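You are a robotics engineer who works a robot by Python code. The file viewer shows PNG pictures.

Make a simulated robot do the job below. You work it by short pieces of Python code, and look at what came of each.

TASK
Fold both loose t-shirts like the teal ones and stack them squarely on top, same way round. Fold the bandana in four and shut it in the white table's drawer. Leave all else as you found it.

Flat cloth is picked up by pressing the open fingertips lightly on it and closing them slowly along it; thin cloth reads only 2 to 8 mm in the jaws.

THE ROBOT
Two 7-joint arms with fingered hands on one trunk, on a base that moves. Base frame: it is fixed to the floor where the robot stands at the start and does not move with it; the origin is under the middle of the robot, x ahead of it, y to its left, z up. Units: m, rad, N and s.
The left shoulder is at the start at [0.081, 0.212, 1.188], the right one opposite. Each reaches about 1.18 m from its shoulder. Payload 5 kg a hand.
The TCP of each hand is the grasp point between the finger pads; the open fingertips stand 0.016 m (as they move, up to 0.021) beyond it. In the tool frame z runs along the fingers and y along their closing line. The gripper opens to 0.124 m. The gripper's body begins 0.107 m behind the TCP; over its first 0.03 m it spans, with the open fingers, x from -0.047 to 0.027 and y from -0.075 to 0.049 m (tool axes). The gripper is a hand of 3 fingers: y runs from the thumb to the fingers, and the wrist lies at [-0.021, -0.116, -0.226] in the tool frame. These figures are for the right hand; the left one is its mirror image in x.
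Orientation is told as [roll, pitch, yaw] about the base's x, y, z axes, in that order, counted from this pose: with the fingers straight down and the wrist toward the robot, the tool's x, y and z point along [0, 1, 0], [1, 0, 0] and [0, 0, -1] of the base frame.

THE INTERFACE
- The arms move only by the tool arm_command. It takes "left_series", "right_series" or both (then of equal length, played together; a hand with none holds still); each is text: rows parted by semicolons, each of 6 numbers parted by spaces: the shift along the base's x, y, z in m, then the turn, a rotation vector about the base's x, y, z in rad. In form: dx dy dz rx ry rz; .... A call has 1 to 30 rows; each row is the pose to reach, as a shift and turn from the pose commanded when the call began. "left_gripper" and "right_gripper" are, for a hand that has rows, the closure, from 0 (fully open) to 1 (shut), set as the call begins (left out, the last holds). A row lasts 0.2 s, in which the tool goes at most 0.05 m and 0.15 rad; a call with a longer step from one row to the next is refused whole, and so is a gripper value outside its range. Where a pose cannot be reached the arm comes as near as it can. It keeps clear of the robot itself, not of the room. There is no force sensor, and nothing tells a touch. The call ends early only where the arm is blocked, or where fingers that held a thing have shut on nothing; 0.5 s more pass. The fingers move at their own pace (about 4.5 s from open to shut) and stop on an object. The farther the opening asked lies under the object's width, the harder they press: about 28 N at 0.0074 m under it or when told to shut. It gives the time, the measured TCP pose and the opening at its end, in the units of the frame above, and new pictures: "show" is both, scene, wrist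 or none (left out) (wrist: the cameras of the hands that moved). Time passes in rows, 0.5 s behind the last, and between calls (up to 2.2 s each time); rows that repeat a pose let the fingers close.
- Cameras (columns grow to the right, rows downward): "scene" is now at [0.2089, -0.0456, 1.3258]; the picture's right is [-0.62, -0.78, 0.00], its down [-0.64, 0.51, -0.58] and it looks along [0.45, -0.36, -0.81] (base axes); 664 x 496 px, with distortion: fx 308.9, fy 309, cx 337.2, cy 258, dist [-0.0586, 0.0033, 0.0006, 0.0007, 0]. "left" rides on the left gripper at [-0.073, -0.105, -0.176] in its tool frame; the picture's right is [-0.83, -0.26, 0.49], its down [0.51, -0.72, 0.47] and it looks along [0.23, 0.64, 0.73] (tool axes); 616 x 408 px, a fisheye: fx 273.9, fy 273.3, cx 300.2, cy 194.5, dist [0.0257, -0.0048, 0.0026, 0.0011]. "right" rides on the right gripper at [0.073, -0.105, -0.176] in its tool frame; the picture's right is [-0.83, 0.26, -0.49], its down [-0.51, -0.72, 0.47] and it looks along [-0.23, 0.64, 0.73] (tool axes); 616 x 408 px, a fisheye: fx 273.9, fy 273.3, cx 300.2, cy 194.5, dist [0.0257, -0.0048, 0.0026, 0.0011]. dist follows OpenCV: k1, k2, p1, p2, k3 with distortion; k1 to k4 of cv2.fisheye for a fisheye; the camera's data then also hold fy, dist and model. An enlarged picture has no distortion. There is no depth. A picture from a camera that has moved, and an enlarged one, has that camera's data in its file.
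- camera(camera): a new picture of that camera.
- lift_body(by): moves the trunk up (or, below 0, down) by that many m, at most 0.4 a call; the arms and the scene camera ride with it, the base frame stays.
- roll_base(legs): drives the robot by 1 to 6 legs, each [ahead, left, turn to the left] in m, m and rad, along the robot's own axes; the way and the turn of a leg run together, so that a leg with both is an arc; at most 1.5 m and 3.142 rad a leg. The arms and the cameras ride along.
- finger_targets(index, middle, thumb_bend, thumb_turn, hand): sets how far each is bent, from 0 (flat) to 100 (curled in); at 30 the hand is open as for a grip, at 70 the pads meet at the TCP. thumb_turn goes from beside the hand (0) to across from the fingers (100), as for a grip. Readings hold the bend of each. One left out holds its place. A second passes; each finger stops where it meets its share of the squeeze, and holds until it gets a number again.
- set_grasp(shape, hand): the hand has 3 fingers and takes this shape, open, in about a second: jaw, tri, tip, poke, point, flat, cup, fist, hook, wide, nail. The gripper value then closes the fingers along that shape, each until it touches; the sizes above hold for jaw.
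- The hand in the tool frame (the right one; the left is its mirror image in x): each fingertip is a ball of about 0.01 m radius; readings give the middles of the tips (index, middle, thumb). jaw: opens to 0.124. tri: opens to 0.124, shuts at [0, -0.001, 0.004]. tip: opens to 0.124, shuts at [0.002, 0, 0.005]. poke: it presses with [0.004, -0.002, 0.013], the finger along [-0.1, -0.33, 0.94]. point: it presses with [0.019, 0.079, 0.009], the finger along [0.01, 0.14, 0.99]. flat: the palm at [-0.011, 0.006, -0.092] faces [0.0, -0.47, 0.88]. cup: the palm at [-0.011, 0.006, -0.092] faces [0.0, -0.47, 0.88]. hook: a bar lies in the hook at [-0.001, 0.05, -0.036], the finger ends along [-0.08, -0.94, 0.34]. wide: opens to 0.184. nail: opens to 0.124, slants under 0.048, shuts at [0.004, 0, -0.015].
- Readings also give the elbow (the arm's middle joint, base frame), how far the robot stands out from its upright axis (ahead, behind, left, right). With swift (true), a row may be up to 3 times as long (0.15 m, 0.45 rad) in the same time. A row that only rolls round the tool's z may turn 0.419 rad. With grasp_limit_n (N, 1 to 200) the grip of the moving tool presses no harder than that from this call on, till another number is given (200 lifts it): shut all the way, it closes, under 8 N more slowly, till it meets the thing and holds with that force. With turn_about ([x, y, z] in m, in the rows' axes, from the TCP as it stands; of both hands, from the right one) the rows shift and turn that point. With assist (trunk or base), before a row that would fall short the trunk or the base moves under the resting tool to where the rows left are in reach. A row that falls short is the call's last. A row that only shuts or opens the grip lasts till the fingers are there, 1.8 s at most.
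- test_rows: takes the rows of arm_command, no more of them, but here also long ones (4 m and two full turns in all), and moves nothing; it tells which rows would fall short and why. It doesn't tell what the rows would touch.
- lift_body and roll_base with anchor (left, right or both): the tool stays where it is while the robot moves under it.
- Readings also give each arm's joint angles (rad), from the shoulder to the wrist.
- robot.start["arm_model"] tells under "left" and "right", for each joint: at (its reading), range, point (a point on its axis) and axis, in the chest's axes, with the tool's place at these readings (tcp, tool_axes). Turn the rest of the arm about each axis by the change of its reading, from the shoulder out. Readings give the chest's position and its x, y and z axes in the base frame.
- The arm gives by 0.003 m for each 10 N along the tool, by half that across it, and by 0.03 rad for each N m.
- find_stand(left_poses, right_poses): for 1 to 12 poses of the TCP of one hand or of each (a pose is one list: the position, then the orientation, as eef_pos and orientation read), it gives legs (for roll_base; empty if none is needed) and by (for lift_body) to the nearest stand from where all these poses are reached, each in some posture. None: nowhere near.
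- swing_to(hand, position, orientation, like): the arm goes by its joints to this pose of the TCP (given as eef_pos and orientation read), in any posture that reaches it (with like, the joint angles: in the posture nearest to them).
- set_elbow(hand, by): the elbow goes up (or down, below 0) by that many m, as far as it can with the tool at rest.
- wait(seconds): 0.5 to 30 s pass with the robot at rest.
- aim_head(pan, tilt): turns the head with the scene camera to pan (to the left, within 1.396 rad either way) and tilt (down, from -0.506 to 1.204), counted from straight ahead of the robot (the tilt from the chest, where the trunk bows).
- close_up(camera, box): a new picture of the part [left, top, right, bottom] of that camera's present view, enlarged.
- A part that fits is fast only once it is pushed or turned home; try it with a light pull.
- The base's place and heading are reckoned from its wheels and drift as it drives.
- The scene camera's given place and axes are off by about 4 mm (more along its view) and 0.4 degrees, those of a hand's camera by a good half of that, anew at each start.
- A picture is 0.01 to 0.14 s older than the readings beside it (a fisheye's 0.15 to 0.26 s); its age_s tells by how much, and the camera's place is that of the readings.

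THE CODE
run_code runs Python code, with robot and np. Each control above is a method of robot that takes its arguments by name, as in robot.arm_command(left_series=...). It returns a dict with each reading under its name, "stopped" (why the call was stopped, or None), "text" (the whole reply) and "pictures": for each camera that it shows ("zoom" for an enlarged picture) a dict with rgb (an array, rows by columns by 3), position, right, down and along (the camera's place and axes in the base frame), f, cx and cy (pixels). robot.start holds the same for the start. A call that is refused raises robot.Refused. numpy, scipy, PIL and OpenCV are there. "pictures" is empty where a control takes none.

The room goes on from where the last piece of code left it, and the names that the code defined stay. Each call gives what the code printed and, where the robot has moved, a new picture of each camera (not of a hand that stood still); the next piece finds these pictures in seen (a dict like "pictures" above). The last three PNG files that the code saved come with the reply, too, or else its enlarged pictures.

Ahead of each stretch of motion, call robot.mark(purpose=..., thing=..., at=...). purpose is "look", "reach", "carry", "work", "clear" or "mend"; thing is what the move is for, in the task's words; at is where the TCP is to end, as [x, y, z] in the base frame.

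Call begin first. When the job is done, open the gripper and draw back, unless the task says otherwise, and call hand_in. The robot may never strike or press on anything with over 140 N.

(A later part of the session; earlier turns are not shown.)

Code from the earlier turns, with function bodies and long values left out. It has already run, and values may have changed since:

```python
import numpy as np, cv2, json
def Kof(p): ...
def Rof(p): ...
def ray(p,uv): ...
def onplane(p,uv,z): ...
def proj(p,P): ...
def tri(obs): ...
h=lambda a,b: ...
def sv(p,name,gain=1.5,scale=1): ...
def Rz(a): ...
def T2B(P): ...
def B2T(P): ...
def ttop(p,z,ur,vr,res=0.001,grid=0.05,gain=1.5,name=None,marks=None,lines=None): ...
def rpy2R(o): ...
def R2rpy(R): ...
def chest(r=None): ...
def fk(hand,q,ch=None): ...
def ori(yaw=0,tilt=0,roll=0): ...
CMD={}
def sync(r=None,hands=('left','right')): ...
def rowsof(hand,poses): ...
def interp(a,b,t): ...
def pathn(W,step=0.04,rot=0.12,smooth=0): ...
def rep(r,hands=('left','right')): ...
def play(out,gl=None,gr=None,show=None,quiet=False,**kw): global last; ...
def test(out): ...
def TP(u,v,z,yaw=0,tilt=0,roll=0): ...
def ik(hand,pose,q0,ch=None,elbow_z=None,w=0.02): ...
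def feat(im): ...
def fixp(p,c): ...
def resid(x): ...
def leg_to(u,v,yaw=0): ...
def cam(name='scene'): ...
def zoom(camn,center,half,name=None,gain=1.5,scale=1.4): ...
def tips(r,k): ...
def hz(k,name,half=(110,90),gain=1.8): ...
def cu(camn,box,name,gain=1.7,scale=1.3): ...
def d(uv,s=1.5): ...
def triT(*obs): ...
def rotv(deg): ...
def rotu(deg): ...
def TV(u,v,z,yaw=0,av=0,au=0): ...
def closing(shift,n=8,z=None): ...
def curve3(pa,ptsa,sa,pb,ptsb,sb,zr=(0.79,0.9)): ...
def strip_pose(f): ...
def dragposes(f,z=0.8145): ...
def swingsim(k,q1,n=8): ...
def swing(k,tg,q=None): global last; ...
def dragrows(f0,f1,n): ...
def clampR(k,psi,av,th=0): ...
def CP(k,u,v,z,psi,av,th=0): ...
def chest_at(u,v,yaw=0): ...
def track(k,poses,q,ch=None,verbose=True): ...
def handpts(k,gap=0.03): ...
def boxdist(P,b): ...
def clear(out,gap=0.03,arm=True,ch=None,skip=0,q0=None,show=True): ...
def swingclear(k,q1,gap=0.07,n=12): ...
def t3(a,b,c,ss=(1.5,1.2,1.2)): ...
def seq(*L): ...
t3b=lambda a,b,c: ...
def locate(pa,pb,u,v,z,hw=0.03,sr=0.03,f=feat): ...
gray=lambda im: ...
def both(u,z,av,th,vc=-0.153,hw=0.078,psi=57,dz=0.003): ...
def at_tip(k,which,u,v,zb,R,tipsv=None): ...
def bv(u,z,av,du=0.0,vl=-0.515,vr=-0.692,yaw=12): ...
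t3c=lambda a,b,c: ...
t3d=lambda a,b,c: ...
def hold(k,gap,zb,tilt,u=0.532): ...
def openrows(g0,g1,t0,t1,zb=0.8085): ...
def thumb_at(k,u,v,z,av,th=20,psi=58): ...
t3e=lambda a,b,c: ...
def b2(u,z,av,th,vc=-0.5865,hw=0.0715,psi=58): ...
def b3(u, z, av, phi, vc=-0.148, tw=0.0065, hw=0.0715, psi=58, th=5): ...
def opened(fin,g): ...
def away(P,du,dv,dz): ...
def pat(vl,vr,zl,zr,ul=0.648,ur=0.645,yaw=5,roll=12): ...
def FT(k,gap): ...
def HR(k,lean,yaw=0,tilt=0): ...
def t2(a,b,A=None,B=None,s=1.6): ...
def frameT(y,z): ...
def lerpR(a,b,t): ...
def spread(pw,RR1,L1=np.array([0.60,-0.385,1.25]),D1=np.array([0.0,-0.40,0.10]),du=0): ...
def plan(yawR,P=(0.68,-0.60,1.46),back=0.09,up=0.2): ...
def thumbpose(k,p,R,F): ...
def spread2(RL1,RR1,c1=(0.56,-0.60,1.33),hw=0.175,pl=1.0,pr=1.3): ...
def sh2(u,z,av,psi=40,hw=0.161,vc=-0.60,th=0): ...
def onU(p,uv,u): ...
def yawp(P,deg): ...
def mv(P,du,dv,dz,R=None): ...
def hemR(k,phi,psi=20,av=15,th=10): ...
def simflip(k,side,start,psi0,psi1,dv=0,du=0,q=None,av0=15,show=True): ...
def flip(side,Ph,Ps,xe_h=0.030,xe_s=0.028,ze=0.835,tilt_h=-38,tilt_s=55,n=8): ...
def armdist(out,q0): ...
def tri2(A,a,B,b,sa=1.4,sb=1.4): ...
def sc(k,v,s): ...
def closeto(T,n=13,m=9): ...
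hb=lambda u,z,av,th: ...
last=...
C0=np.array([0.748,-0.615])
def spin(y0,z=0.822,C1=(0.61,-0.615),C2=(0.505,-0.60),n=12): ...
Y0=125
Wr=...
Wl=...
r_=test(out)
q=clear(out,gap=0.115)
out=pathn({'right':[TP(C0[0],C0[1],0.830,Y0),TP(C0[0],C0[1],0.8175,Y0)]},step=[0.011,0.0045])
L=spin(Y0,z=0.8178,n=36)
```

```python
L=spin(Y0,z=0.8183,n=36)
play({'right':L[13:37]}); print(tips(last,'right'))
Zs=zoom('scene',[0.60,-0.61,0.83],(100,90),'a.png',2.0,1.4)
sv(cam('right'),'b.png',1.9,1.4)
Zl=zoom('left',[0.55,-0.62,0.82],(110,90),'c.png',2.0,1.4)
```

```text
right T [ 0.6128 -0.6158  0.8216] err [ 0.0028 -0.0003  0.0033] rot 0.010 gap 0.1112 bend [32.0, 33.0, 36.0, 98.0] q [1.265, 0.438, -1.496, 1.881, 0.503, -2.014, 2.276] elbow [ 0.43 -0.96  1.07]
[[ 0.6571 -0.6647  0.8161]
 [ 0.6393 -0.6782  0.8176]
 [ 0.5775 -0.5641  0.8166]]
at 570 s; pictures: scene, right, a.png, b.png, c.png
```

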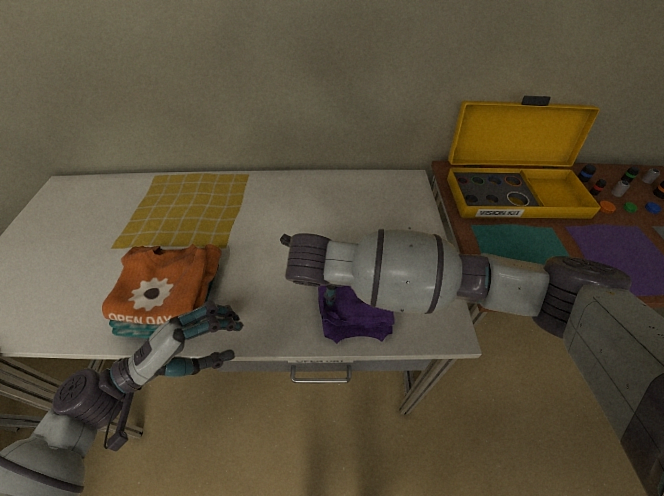

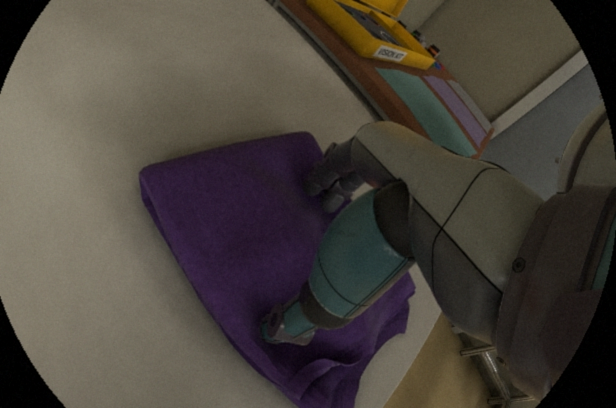

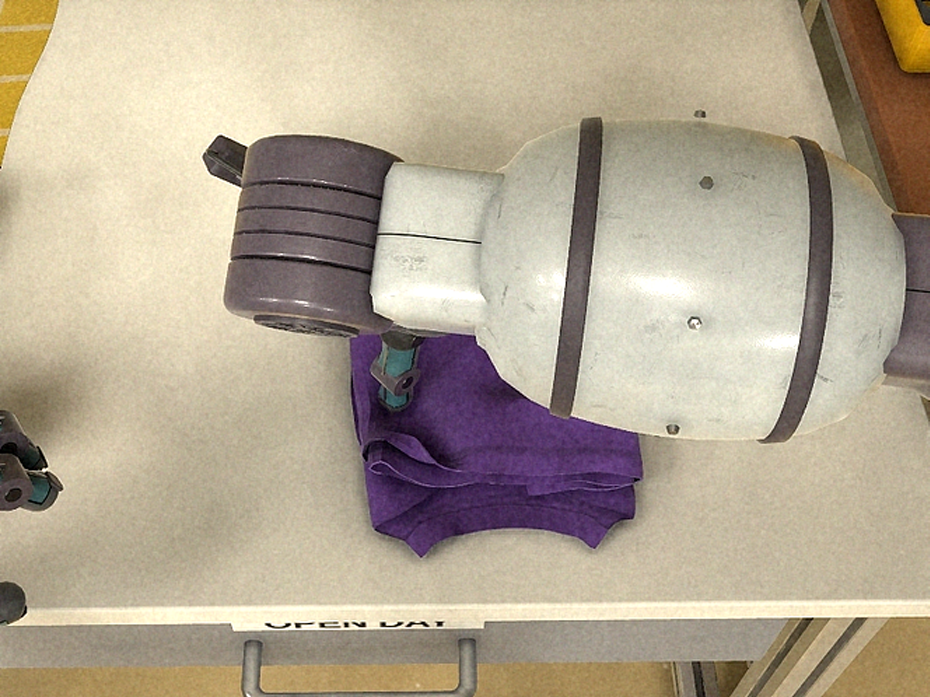

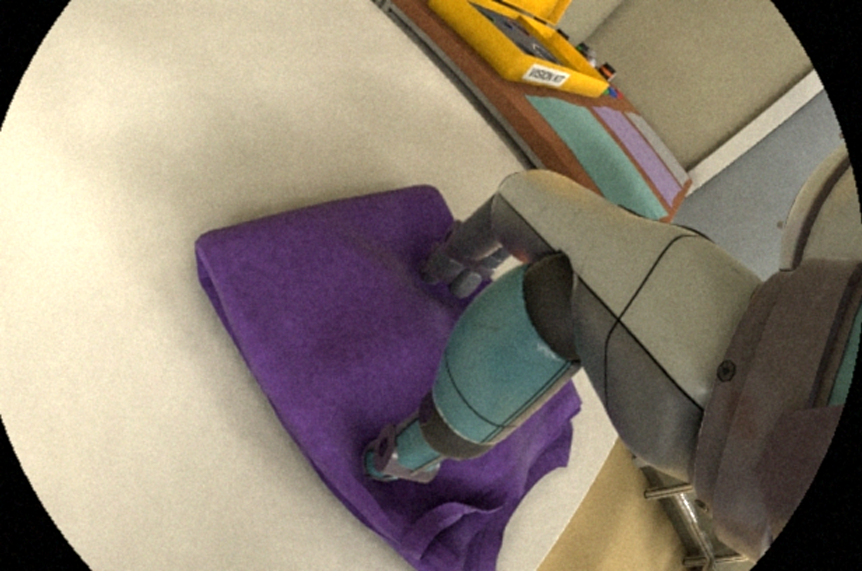

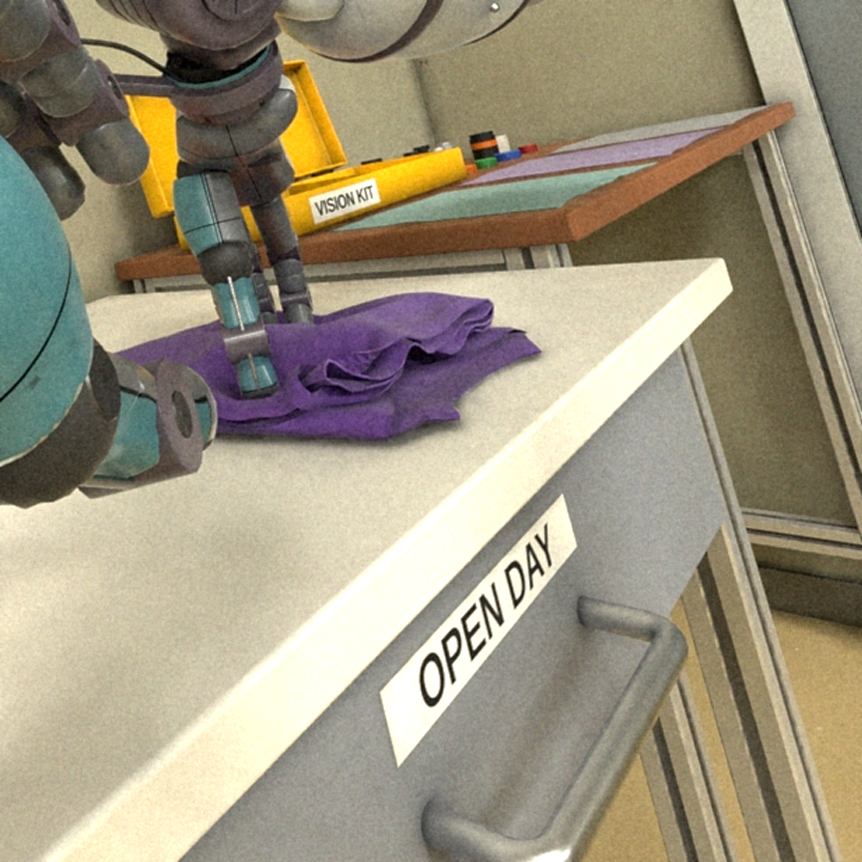

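```python
print('sh L',tri2(Zs,(376,531),Zl,(388,438)))
print('neck L',tri2(Zs,(421,556),Zl,(458,418)))
print('neck R',tri2(Zs,(593,548),Zl,(541,351)))
print('sh R',tri2(Zs,(633,517),Zl,(527,333)))
print('hem L inner',tri2(Zs,(370,467),Zl,(327,373)))
print('hem L outer',tri2(Zs,(368,447),Zl,(301,378)))
print('hem R',tri2(Zs,(642,478),Zl,(492,302)))
pr=cam('right'); ttop(pr,0.82,(0.44,0.78),(-0.76,-0.48),res=0.0005,name='t.png',gain=2.0)
ttop(Zs,0.81,(0.44,0.70),(-0.76,-0.48),res=0.0005,name='t2.png',gain=2.0)
```

```text
sh L (array([ 0.4875, -0.5537,  0.8021]), array([0.0014, 0.0014]))
neck L (array([ 0.4699, -0.5818,  0.803 ]), array([0.0001, 0.0001]))
neck R (array([ 0.4753, -0.6852,  0.8023]), array([0.0005, 0.0005]))
sh R (array([ 0.4936, -0.711 ,  0.8048]), array([0.001, 0.001]))
hem L inner (array([ 0.5132, -0.5512,  0.8315]), array([0.0007, 0.0007]))
hem L outer (array([ 0.5279, -0.5494,  0.8291]), array([0.0006, 0.0006]))
hem R (array([ 0.5116, -0.7158,  0.822 ]), array([0.0005, 0.0005]))
at 572 s; pictures: t.png, t2.png
```

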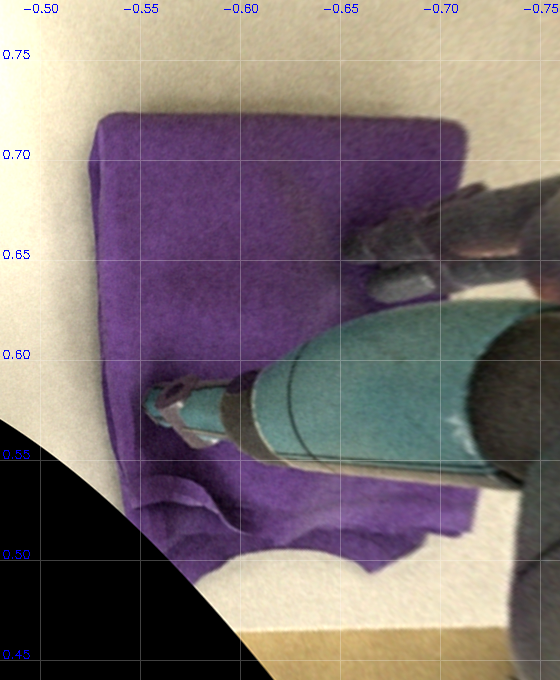

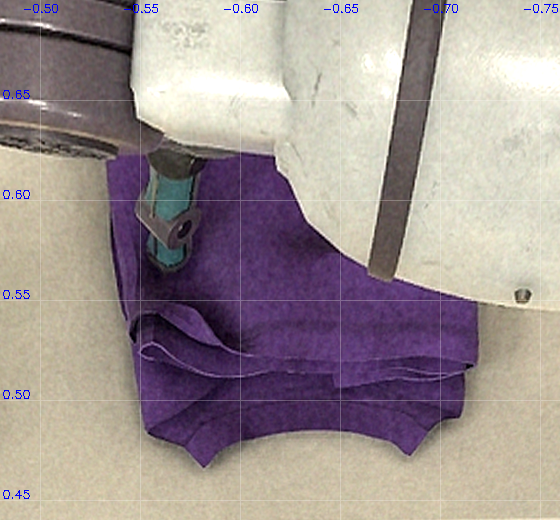

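```python
end=TP(0.496,-0.602,0.8185,Y0-183)
out=pathn({'right':[end]},step=0.011,rot=0.05)
r_=test(out)
if 'every row' in r_['text']:
    play(out); print(tips(last,'right'))
    Zs=zoom('scene',[0.48,-0.61,0.81],(80,70),'a.png',2.0,1.4)
    Zl=zoom('left',[0.43,-0.62,0.80],(90,80),'c.png',2.0,1.4)
    pr=cam('right'); ttop(pr,0.82,(0.34,0.68),(-0.76,-0.48),res=0.0005,name='t.png',gain=2.0)
```

```text
11 rows: every row is in reach
right fingertips at the last pose, as now bent (base frame): [[0.623, -0.582, 0.812], [0.605, -0.597, 0.812], [0.533, -0.487, 0.813]]
right T [ 0.4983 -0.603   0.8216] err [ 0.0024 -0.0007  0.0031] rot 0.013 gap 0.1078 bend [33.0, 33.0, 38.0, 98.0] q [1.468, 0.389, -1.843, 2.077, 0.789, -2.023, 2.765] elbow [ 0.48 -0.94  1.14]
[[ 0.5407 -0.6555  0.8173]
 [ 0.5214 -0.6669  0.8177]
 [ 0.4661 -0.5498  0.8188]]
at 579 s; pictures: scene, right, a.png, c.png, t.png
```

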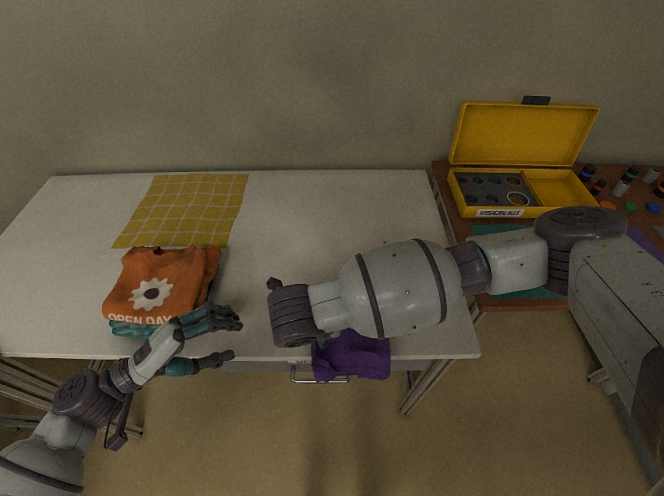

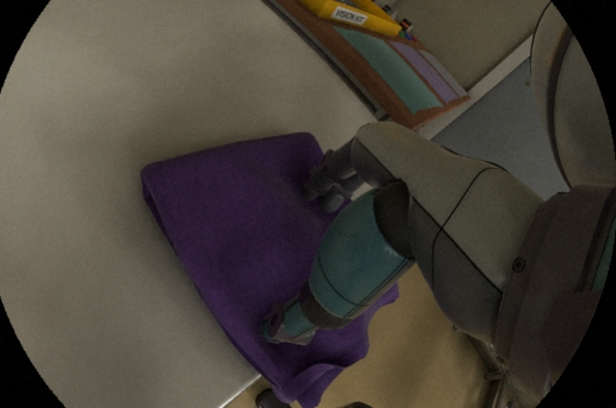

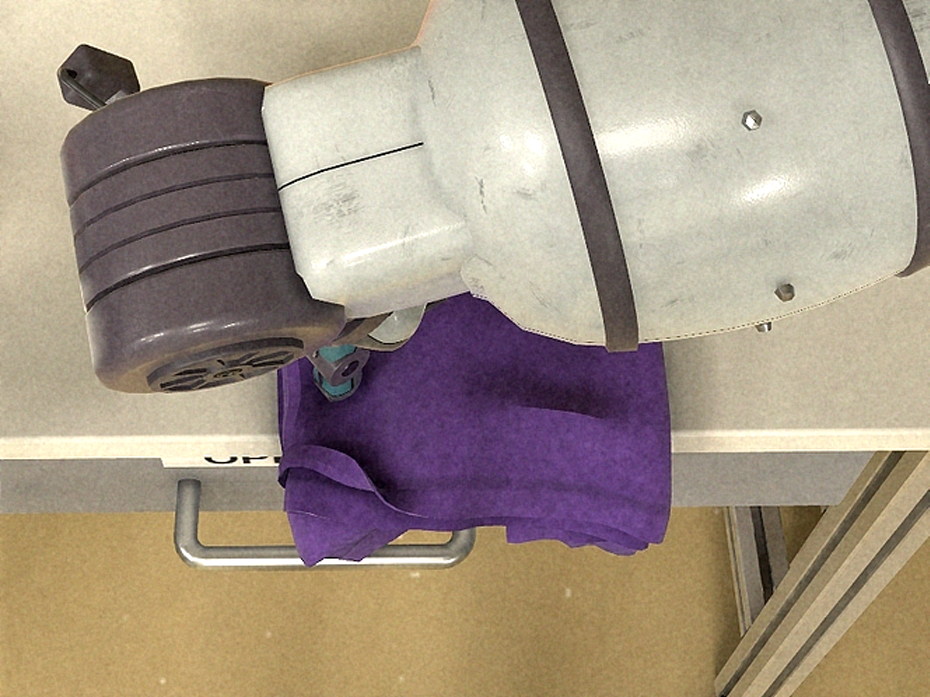

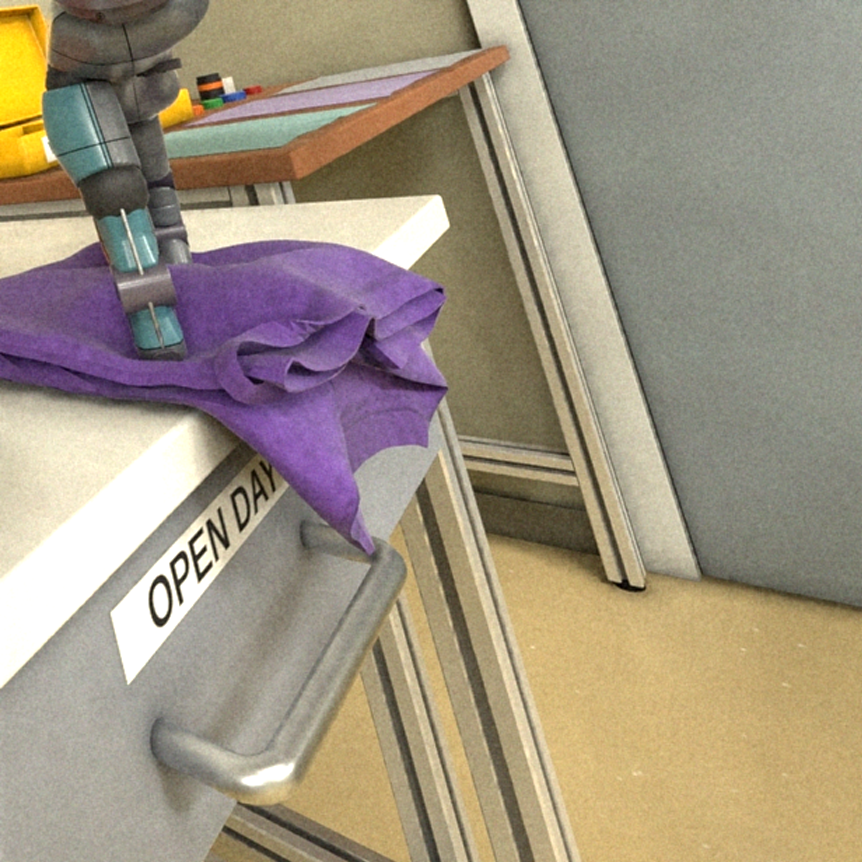

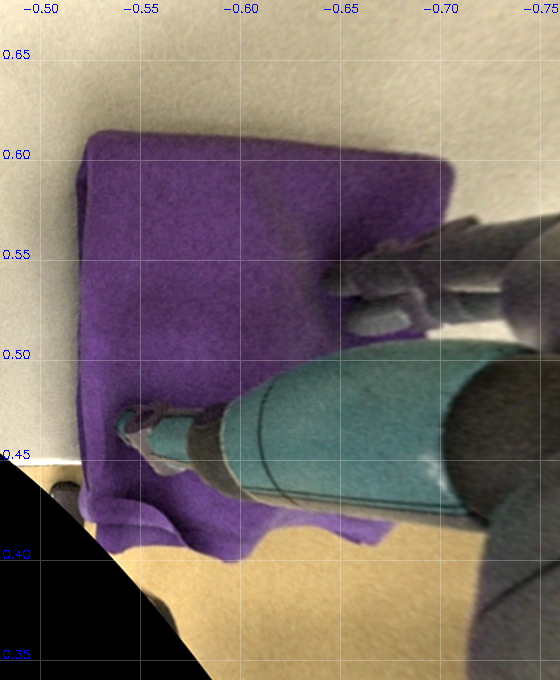

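```python
c=CMD['right']
out=pathn({'right':[mv(c,0,0,0.012),mv(c,0,-0.005,0.045,ori(-48)),TP(0.50,-0.66,0.93,-10,8),TP(0.49,-0.74,0.94,35,25)]},step=[0.006,0.016,0.035,0.035],rot=0.13,smooth=1)
r_=test(out); clear(out,gap=0.11)
if 'every row' in r_['text']:
    robot.mark(purpose='clear',thing='purple t-shirt: lift the hand off it',at=[float(x) for x in out['right'][-1][0]])
    play(out)
    robot.mark(purpose='reach',thing='purple t-shirt: both corners of its open end',at=[float(x) for x in T2B([0.40,-0.73,0.78])])
    last=robot.roll_base(legs=[leg_to(-0.06,-0.59)]); sync(); rep(last)
    Zs=zoom('scene',[0.48,-0.61,0.81],(80,70),'a.png',2.0,1.4)
    Zl=zoom('left',[0.43,-0.61,0.79],(80,70),'b.png',2.0,1.4)
    Zr=zoom('right',[0.43,-0.61,0.79],(90,80),'c.png',2.0,1.4)
```

```text
18 rows: right hand would fall short: row 13, 14, 15, 16, 17, 18 (row 13: joint 4 at its end (1 is at the shoulder); short by 0.01 m and 0.105 rad; another posture of the arm reaches the last pose; with assist the robot looks for a place from which the rows are in reach)
right fingertips at the last pose, as now bent (base frame): [[0.627, -0.625, 0.962], [0.644, -0.642, 0.963], [0.547, -0.711, 0.91]]
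right clear {'table': (0.009, 0, 0), 'drawer': (0.031, 0, 0)} ik worst 0.0284 q end [ 2.05  1.23 -2.54  2.48 -0.48 -0.69  1.79]
at 580 s; pictures: scene
```

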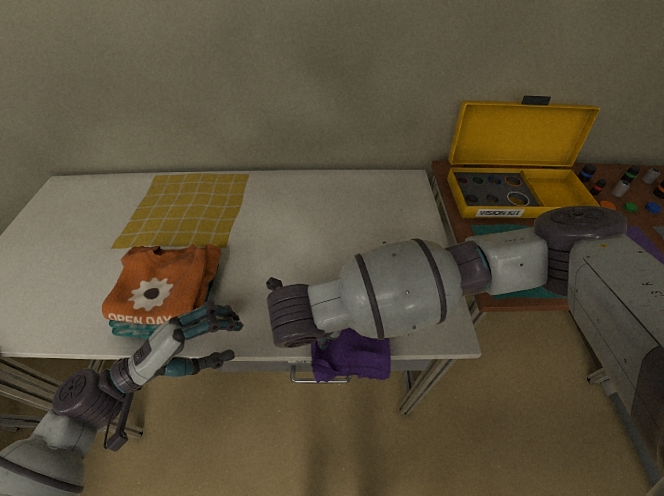

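```python
c=CMD['right']
S1=[mv(c,0,0,0.012),mv(c,0.005,-0.003,0.045,ori(-50)),TP(0.555,-0.64,0.88,-12,0),TP(0.585,-0.70,0.885,42,6)]
out=pathn({'right':S1},step=[0.006,0.016,0.035,0.035],rot=0.135,smooth=1)
r_=test(out); q1=clear(out,gap=0.11)
preR=thumb_at('right',0.42,-0.745,0.742,36)
S2=[(T2B([0.445,-0.745,0.885]),lerpR(S1[-1][1],preR[1],0.4)),mv(preR,-0.02,-0.015,0.05,lerpR(S1[-1][1],preR[1],0.8)),mv(preR,-0.008,0,0)]
# the same path as the arm would see it after the step back
cur=mv(S1[-1],-0.085,0,0); P2=[]
for w_ in S2:
    P2+=[interp(cur,w_,t) for t in np.linspace(0.2,1,5)]; cur=w_
q_=q1['right']
for P_ in P2:
    q_,e,er,el=ik('right',mv(P_,0.085,0,0),q_,None,w=0.03); print(q_.round(2),round(e,4),round(er,3))
```

```text
18 rows: every row is in reach
right fingertips at the last pose, as now bent (base frame): [[0.712, -0.563, 0.886], [0.731, -0.578, 0.886], [0.635, -0.667, 0.874]]
right clear {'table': (0.009, 0, 0), 'drawer': (0.031, 0, 0)} ik worst 0.0 q end [ 2.08  0.87 -2.42  2.18  0.26 -0.5   1.42]
[ 1.97  1.   -2.33  2.22  0.04 -0.48  1.43] 0.0 0.0
[ 1.82  1.11 -2.22  2.24 -0.21 -0.43  1.48] 0.0 0.0
[ 1.62  1.2  -2.06  2.23 -0.53 -0.36  1.61] 0.0 0.0
[ 1.43  1.27 -1.91  2.22 -1.02 -0.32  1.96] 0.0001 0.0
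[ 1.4   1.29 -1.95  2.19 -1.55 -0.4   2.37] 0.0001 0.0
[ 1.38  1.27 -2.02  2.13 -1.83 -0.57  2.55] 0.0 0.0
[ 1.35  1.24 -2.06  2.06 -2.   -0.74  2.62] 0.0 0.0
[ 1.3   1.2  -2.08  1.98 -2.12 -0.91  2.64] 0.0 0.0
[ 1.25  1.15 -2.1   1.89 -2.21 -1.08  2.63] 0.0 0.0
[ 1.21  1.09 -2.1   1.79 -2.29 -1.23  2.62] 0.0 0.0
[ 1.18  1.05 -2.09  1.72 -2.32 -1.31  2.61] 0.0 0.0
[ 1.16  1.   -2.08  1.65 -2.35 -1.38  2.61] 0.0 0.0
[ 1.14  0.95 -2.07  1.58 -2.37 -1.46  2.6 ] 0.0 0.0
[ 1.12  0.9  -2.06  1.5  -2.4  -1.53  2.59] 0.0 0.0
[ 1.09  0.85 -2.05  1.42 -2.42 -1.61  2.59] 0.0 0.0
at 580 s; pictures: scene
```

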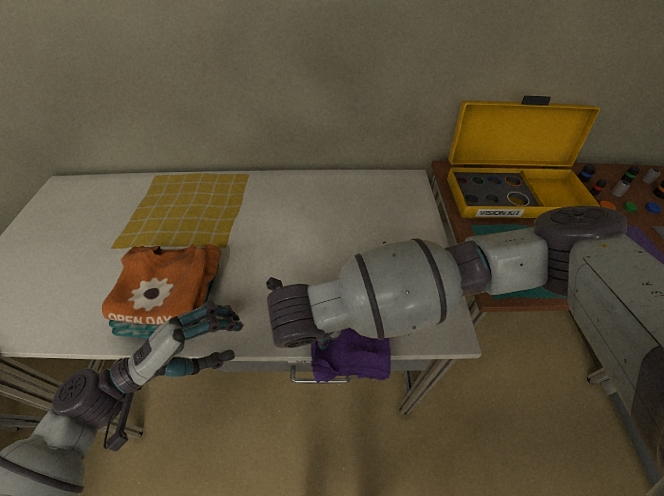

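```python
S1=[mv(c,0,0,0.012),mv(c,0.005,-0.003,0.045,ori(-50)),TP(0.55,-0.62,0.875,-10,-8),TP(0.57,-0.66,0.88,40,-14),TP(0.55,-0.68,0.89,82,-8)]
out=pathn({'right':S1},step=[0.006,0.016,0.035,0.035,0.035],rot=0.135,smooth=1)
r_=test(out); q1=clear(out,gap=0.11)
S2=[(T2B([0.42,-0.73,0.895]),lerpR(S1[-1][1],preR[1],0.35)),mv(preR,-0.025,-0.015,0.05,lerpR(S1[-1][1],preR[1],0.8)),mv(preR,-0.008,0,0)]
cur=mv(S1[-1],-0.085,0,0); P2=[]
for w_ in S2:
    P2+=[interp(cur,w_,t) for t in np.linspace(0.2,1,5)]; cur=w_
q_=q1['right']
for P_ in P2:
    q_,e,er,el=ik('right',mv(P_,0.085,0,0),q_,None,w=0.03); print(q_.round(2),round(e,4),round(er,3))
```

```text
24 rows: every row is in reach
right fingertips at the last pose, as now bent (base frame): [[0.63, -0.54, 0.875], [0.654, -0.539, 0.875], [0.638, -0.668, 0.895]]
right clear {'table': (0.009, 0, 0), 'drawer': (0.031, 0, 0)} ik worst 0.0 q end [ 2.12  0.74 -2.35  2.07  1.57 -0.45 -0.25]
[ 2.1   0.84 -2.36  2.12  1.47 -0.36 -0.25] 0.0 0.0
[ 2.08  0.94 -2.37  2.16  1.39 -0.26 -0.3 ] 0.0 0.0
[ 2.08  1.01 -2.41  2.19  1.39 -0.13 -0.41] 0.0 0.0
[ 1.86  1.17 -2.2   2.2   1.72 -0.14 -0.89] 0.0001 0.001
[ 1.47  1.28 -1.8   2.2   2.12 -0.19 -1.44] 0.0001 0.001
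[ 0.89  1.3  -1.26  2.16  2.61 -0.26 -2.09] 0.0001 0.001
[ 0.45  1.24 -0.85  2.09  2.83 -0.4  -2.45] 0.0 0.0
[ 0.17  1.11 -0.57  2.01  2.83 -0.58 -2.58] 0.0 0.0
[ 0.06  0.97 -0.44  1.91  2.83 -0.78 -2.68] 0.0 0.0
[ 0.01  0.85 -0.37  1.8   2.83 -0.98 -2.76] 0.0 0.0
[ 0.04  0.79 -0.37  1.73  2.83 -1.07 -2.79] 0.0 0.0
[ 0.06  0.73 -0.37  1.66  2.83 -1.15 -2.82] 0.0 0.0
[ 0.09  0.67 -0.37  1.58  2.83 -1.24 -2.85] 0.0 0.0
[ 0.12  0.62 -0.37  1.5   2.83 -1.34 -2.87] 0.0 0.0
[ 0.15  0.56 -0.37  1.42  2.83 -1.43 -2.9 ] 0.0 0.0
at 580 s; pictures: scene
```

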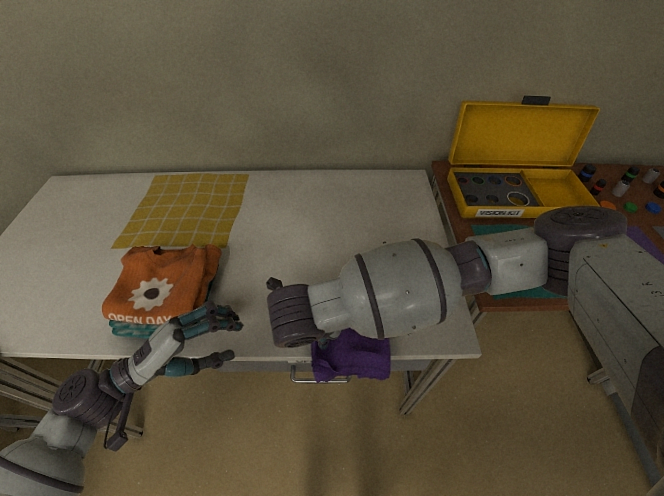

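```python
robot.mark(purpose='clear',thing='purple t-shirt: lift the hand off it',at=[float(x) for x in out['right'][-1][0]])
o_a={'right':out['right'][:5]}; o_b={'right':out['right'][5:]}
play(o_a,quiet=True); play(o_b,gr=0.5)
robot.mark(purpose='reach',thing='purple t-shirt: both corners of its open end',at=[float(x) for x in T2B([0.40,-0.73,0.78])])
last=robot.roll_base(legs=[leg_to(-0.06,-0.59)]); sync(); rep(last)
Zs=zoom('scene',[0.48,-0.61,0.81],(80,70),'a.png',2.0,1.4)
Zl=zoom('left',[0.43,-0.61,0.79],(80,70),'b.png',2.0,1.4)
Zr=zoom('right',[0.43,-0.61,0.79],(110,90),'c.png',2.0,1.4)
```

```text
right T [ 0.5512 -0.6797  0.8886] err [ 0.0011  0.0005 -0.0014] rot 0.003 gap 0.0616 bend [50.0, 50.0, 50.0, 100.0] q [1.972, 0.82, -2.166, 2.061, 1.508, -0.586, -0.253] elbow [ 0.41 -1.12  1.34]
left T [ 0.3474 -0.3819  0.9188] err [0. 0. 0.] rot 0.000 gap 0.0548 bend [52.0, 52.0, 53.0, 100.0] q [-0.297, 0.66, 0.134, 2.105, 2.44, -0.757, -1.522] elbow [-0.2  -0.08  1.  ]
right T [ 0.4671 -0.6874  0.8877] err [0. 0. 0.] rot 0.000 gap 0.0616 bend [50.0, 50.0, 50.0, 100.0] q [1.97, 0.822, -2.164, 2.061, 1.506, -0.586, -0.253] elbow [ 0.33 -1.13  1.34]
at 588 s; pictures: scene, right, left, a.png, b.png, c.png
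```

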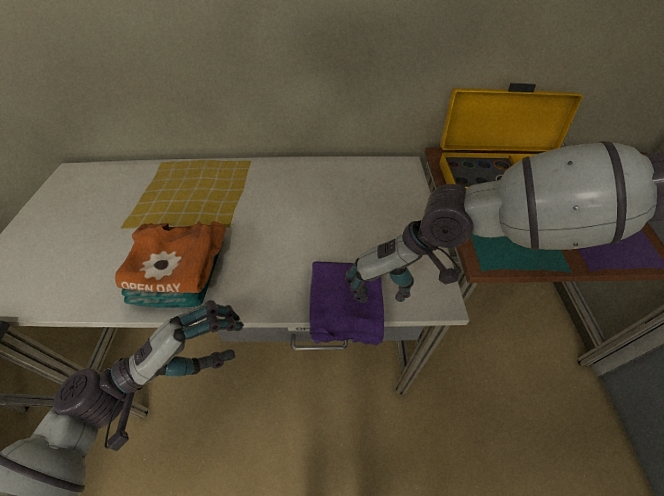

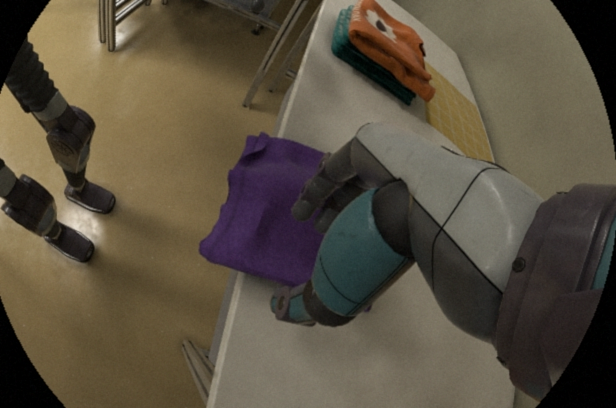

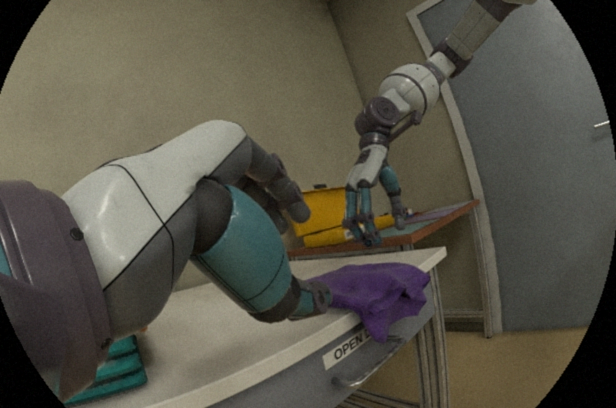

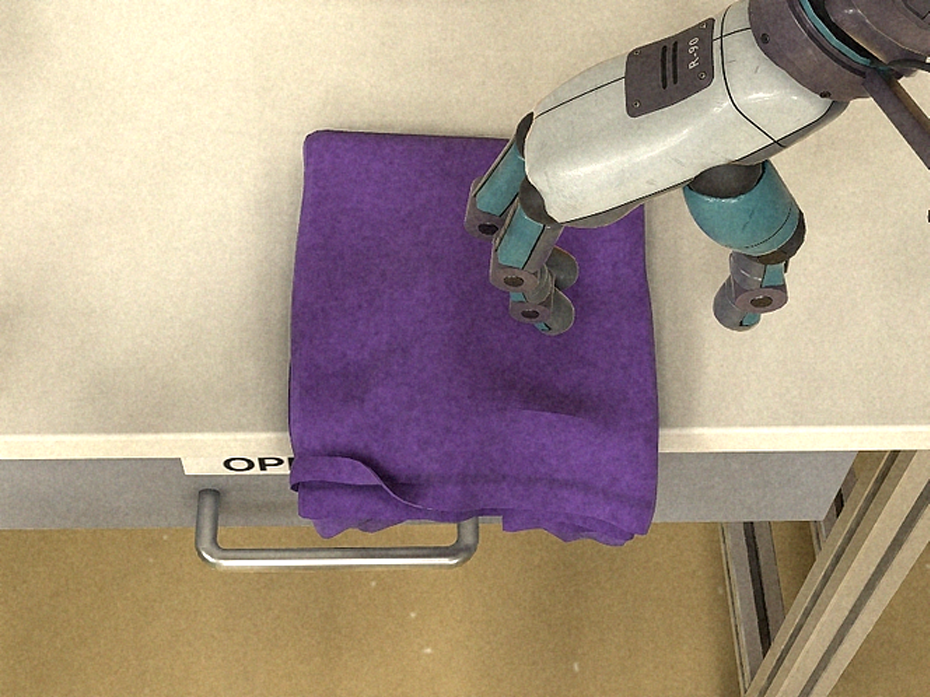

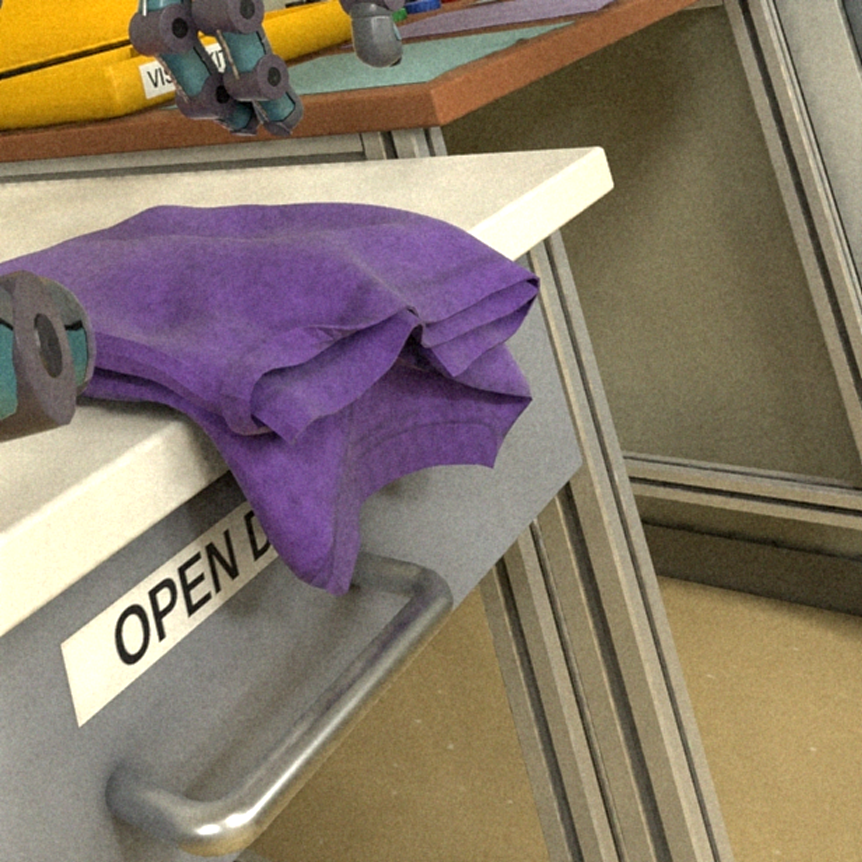

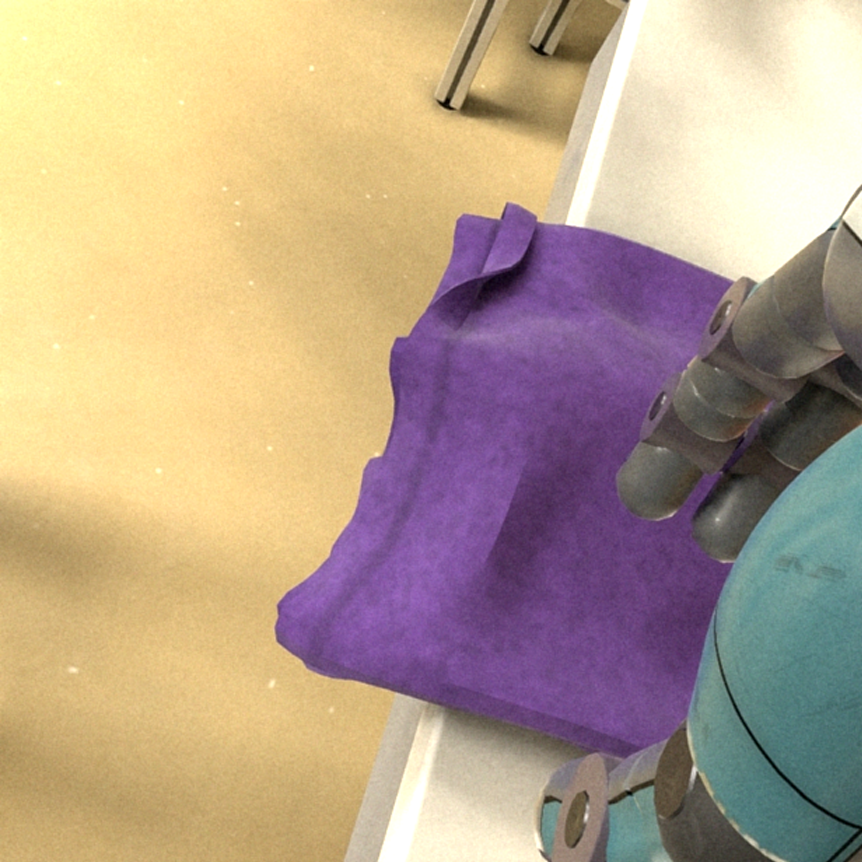

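```python
print('sh L',tri2(Zs,(320,535),Zl,(305,583)))
print('neck L',tri2(Zs,(370,534),Zl,(345,596)))
print('neck R',tri2(Zs,(567,543),Zl,(493,468)))
print('sh R',tri2(Zs,(622,545),Zl,(532,398)))
print('hem L inner',tri2(Zs,(300,517),Zl,(292,443)),tri2(Zs,(300,517),Zr,(460,216)))
print('hem L outer',tri2(Zs,(292,487),Zl,(243,435)),tri2(Zs,(292,487),Zr,(508,204)))
print('hem R',tri2(Zs,(645,532),Zl,(539,280)),tri2(Zs,(645,532),Zr,(278,620)))
for uv in [(290,435),(658,428),(308,133)]: print(B2T(onplane(Zs,d(uv,1.4),0.805)).round(3))
ttop(Zs,0.815,(0.36,0.66),(-0.76,-0.48),res=0.0005,name='t.png',gain=2.0)
```

```text
sh L (array([ 0.412 , -0.5352,  0.7458]), array([0.0021, 0.0021]))
neck L (array([ 0.4188, -0.5602,  0.7284]), array([0.0011, 0.0011]))
neck R (array([ 0.4141, -0.6617,  0.7286]), array([0.0009, 0.0009]))
sh R (array([ 0.4054, -0.6877,  0.7468]), array([0.0005, 0.0005]))
hem L inner (array([ 0.4003, -0.5293,  0.7933]), array([0.0012, 0.0012])) (array([ 0.4005, -0.5296,  0.7899]), array([0.0001, 0.0001]))
hem L outer (array([ 0.4146, -0.5247,  0.7956]), array([0.0014, 0.0014])) (array([ 0.4124, -0.5252,  0.8014]), array([0.0018, 0.0018]))
hem R (array([ 0.3929, -0.693 ,  0.7926]), array([0.0003, 0.0003])) (array([ 0.3938, -0.6914,  0.7939]), array([0.0023, 0.0023]))
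[[ 0.436 -0.524  0.805]]
[[ 0.44  -0.702  0.805]]
[[ 0.619 -0.523  0.805]]
at 588 s; pictures: t.png
```

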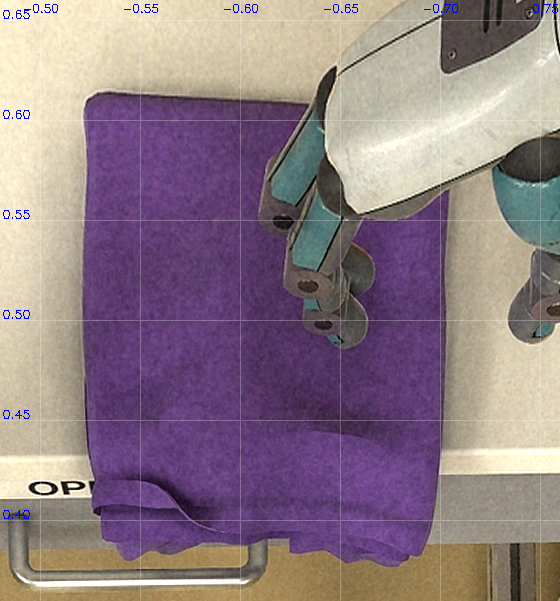

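```python
preL=thumb_at('left',0.428,-0.526+0.042,0.746,36); preR=thumb_at('right',0.428,-0.698-0.042,0.746,36)
cR=CMD['right'][1]; cL=CMD['left'][1]
Wr=[(T2B([0.44,-0.735,0.90]),lerpR(cR,preR[1],0.2)),(T2B([0.385,-0.775,0.88]),lerpR(cR,preR[1],0.55)),mv(preR,-0.03,-0.025,0.035,lerpR(cR,preR[1],0.92)),mv(preR,-0.005,0,0)]
Wl=[(T2B([0.352,-0.40,0.895]),lerpR(cL,preL[1],0.25)),(T2B([0.362,-0.43,0.855]),lerpR(cL,preL[1],0.6)),mv(preL,-0.025,0.025,0.025,lerpR(cL,preL[1],0.92)),mv(preL,-0.005,0,0)]
out=pathn({'left':Wl,'right':Wr},step=0.03,rot=0.09,smooth=2)
r_=test(out); q=clear(out,gap=0.056); armdist(out,{k:np.array(last[k+'_joint angles']) for k in out})
def sc2(k,v,s): return [thumb_at(k,0.436,v+s*0.035,0.748,39),thumb_at(k,0.439,v,0.751,40),thumb_at(k,0.438,v,0.759,39),thumb_at(k,0.428,v,0.771,29),thumb_at(k,0.4245,v,0.783,18)]
vl,vr=-0.549,-0.676
test({'left':out['left'][1::2]+sc2('left',vl,1),'right':out['right'][1::2]+sc2('right',vr,-1)})
```

```text
21 rows: every row is in reach
left fingertips at the last pose, as now bent (base frame): [[0.45, -0.462, 0.808], [0.464, -0.448, 0.821], [0.48, -0.429, 0.747]]
right fingertips at the last pose, as now bent (base frame): [[0.478, -0.66, 0.813], [0.495, -0.67, 0.826], [0.519, -0.684, 0.746]]
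left clear {'table': (0.025, 19, 2), 'drawer': (0.023, 20, 2), 'handle': (0.024, 20, 7)} ik worst 0.0 q end [ 0.1   0.19  0.01  1.44  2.38 -1.54 -2.61]
right clear {'table': (0.024, 19, 2), 'drawer': (0.023, 20, 2)} ik worst 0.0001 q end [ 0.17  0.55 -0.39  1.42  2.83 -1.41 -2.89]
arm distance (0.187, 20)
15 rows: every row is in reach
left fingertips at the last pose, as now bent (base frame): [[0.481, -0.523, 0.854], [0.499, -0.508, 0.861], [0.491, -0.494, 0.784]]
right fingertips at the last pose, as now bent (base frame): [[0.492, -0.593, 0.859], [0.512, -0.602, 0.865], [0.511, -0.62, 0.783]]
at 588 s; pictures: scene
```

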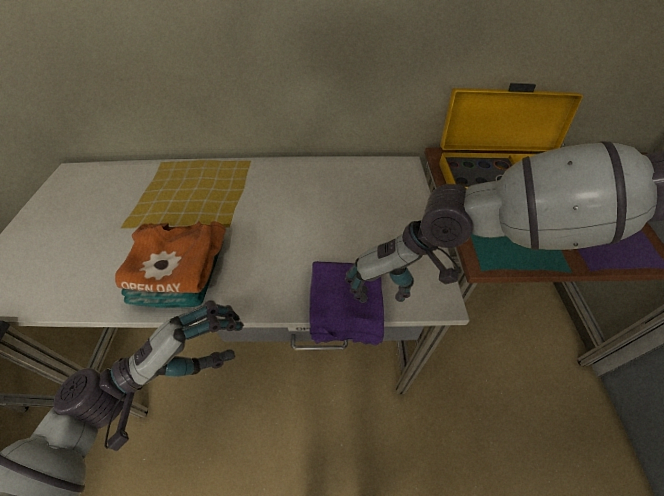

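```python
def thumb_g(k,u,v,z,av,T,th=20,psi=58): return at_tip(k,'t',u,v,z-0.01,clampR(k,psi,av,th),T)
G=0.076
preL=thumb_g('left',0.428,-0.526+0.045,0.746,36,FT('left',G)); preR=thumb_g('right',0.428,-0.698-0.045,0.746,36,FT('right',G))
Wr=[(T2B([0.44,-0.735,0.905]),lerpR(cR,preR[1],0.2)),(T2B([0.385,-0.775,0.885]),lerpR(cR,preR[1],0.55)),mv(preR,-0.03,-0.025,0.035,lerpR(cR,preR[1],0.92)),mv(preR,-0.005,0,0)]
Wl=[(T2B([0.352,-0.40,0.895]),lerpR(cL,preL[1],0.25)),(T2B([0.362,-0.43,0.858]),lerpR(cL,preL[1],0.6)),mv(preL,-0.025,0.025,0.025,lerpR(cL,preL[1],0.92)),mv(preL,-0.005,0,0)]
out=pathn({'left':Wl,'right':Wr},step=0.03,rot=0.09,smooth=2)
r_=test(out); q=clear(out,gap=G)
if 'every row' in r_['text']:
    play(out,gl=1-G/0.124,gr=1-G/0.124); print(tips(last,'left'),tips(last,'right'))
    Zs=zoom('scene',[0.43,-0.612,0.80],(55,40),'a.png',2.1,1.4)
    Zl=zoom('left',[0.42,-0.56,0.775],(100,85),'b.png',2.2,1.4)
    Zr=zoom('right',[0.42,-0.67,0.775],(100,85),'c.png',2.2,1.4)
```

```text
21 rows: every row is in reach
left fingertips at the last pose, as now bent (base frame): [[0.446, -0.463, 0.817], [0.46, -0.448, 0.83], [0.476, -0.43, 0.755]]
right fingertips at the last pose, as now bent (base frame): [[0.475, -0.662, 0.82], [0.492, -0.671, 0.832], [0.516, -0.685, 0.753]]
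left clear {'table': (0.026, 19, 2), 'drawer': (0.022, 20, 2), 'handle': (0.027, 20, 7)} ik worst 0.0 q end [ 0.09  0.19  0.01  1.48  2.38 -1.53 -2.6 ]
right clear {'table': (0.025, 19, 2), 'drawer': (0.022, 20, 2)} ik worst 0.0001 q end [ 0.15  0.56 -0.38  1.45  2.83 -1.4  -2.89]
left T [ 0.4    -0.4915  0.7888] err [-0.0008  0.0004  0.0004] rot 0.005 gap 0.0732 bend [45.0, 46.0, 48.0, 100.0] q [0.091, 0.187, 0.017, 1.473, 2.372, -1.534, -2.59] elbow [-0.08 -0.29  0.86]
right T [ 0.3998 -0.7322  0.789 ] err [-0.0008 -0.0004  0.0006] rot 0.002 gap 0.0728 bend [46.0, 45.0, 48.0, 100.0] q [0.096, 0.328, -0.063, 1.445, 2.529, -1.513, -2.656] elbow [-0.08 -0.95  0.88]
[[ 0.3779 -0.5139  0.8258]
 [ 0.3949 -0.5008  0.837 ]
 [ 0.4217 -0.4799  0.7463]] [[ 0.3781 -0.7106  0.8257]
 [ 0.3927 -0.7222  0.8389]
 [ 0.4209 -0.7437  0.7477]]
at 594 s; pictures: scene, right, left, a.png, b.png, c.png
```

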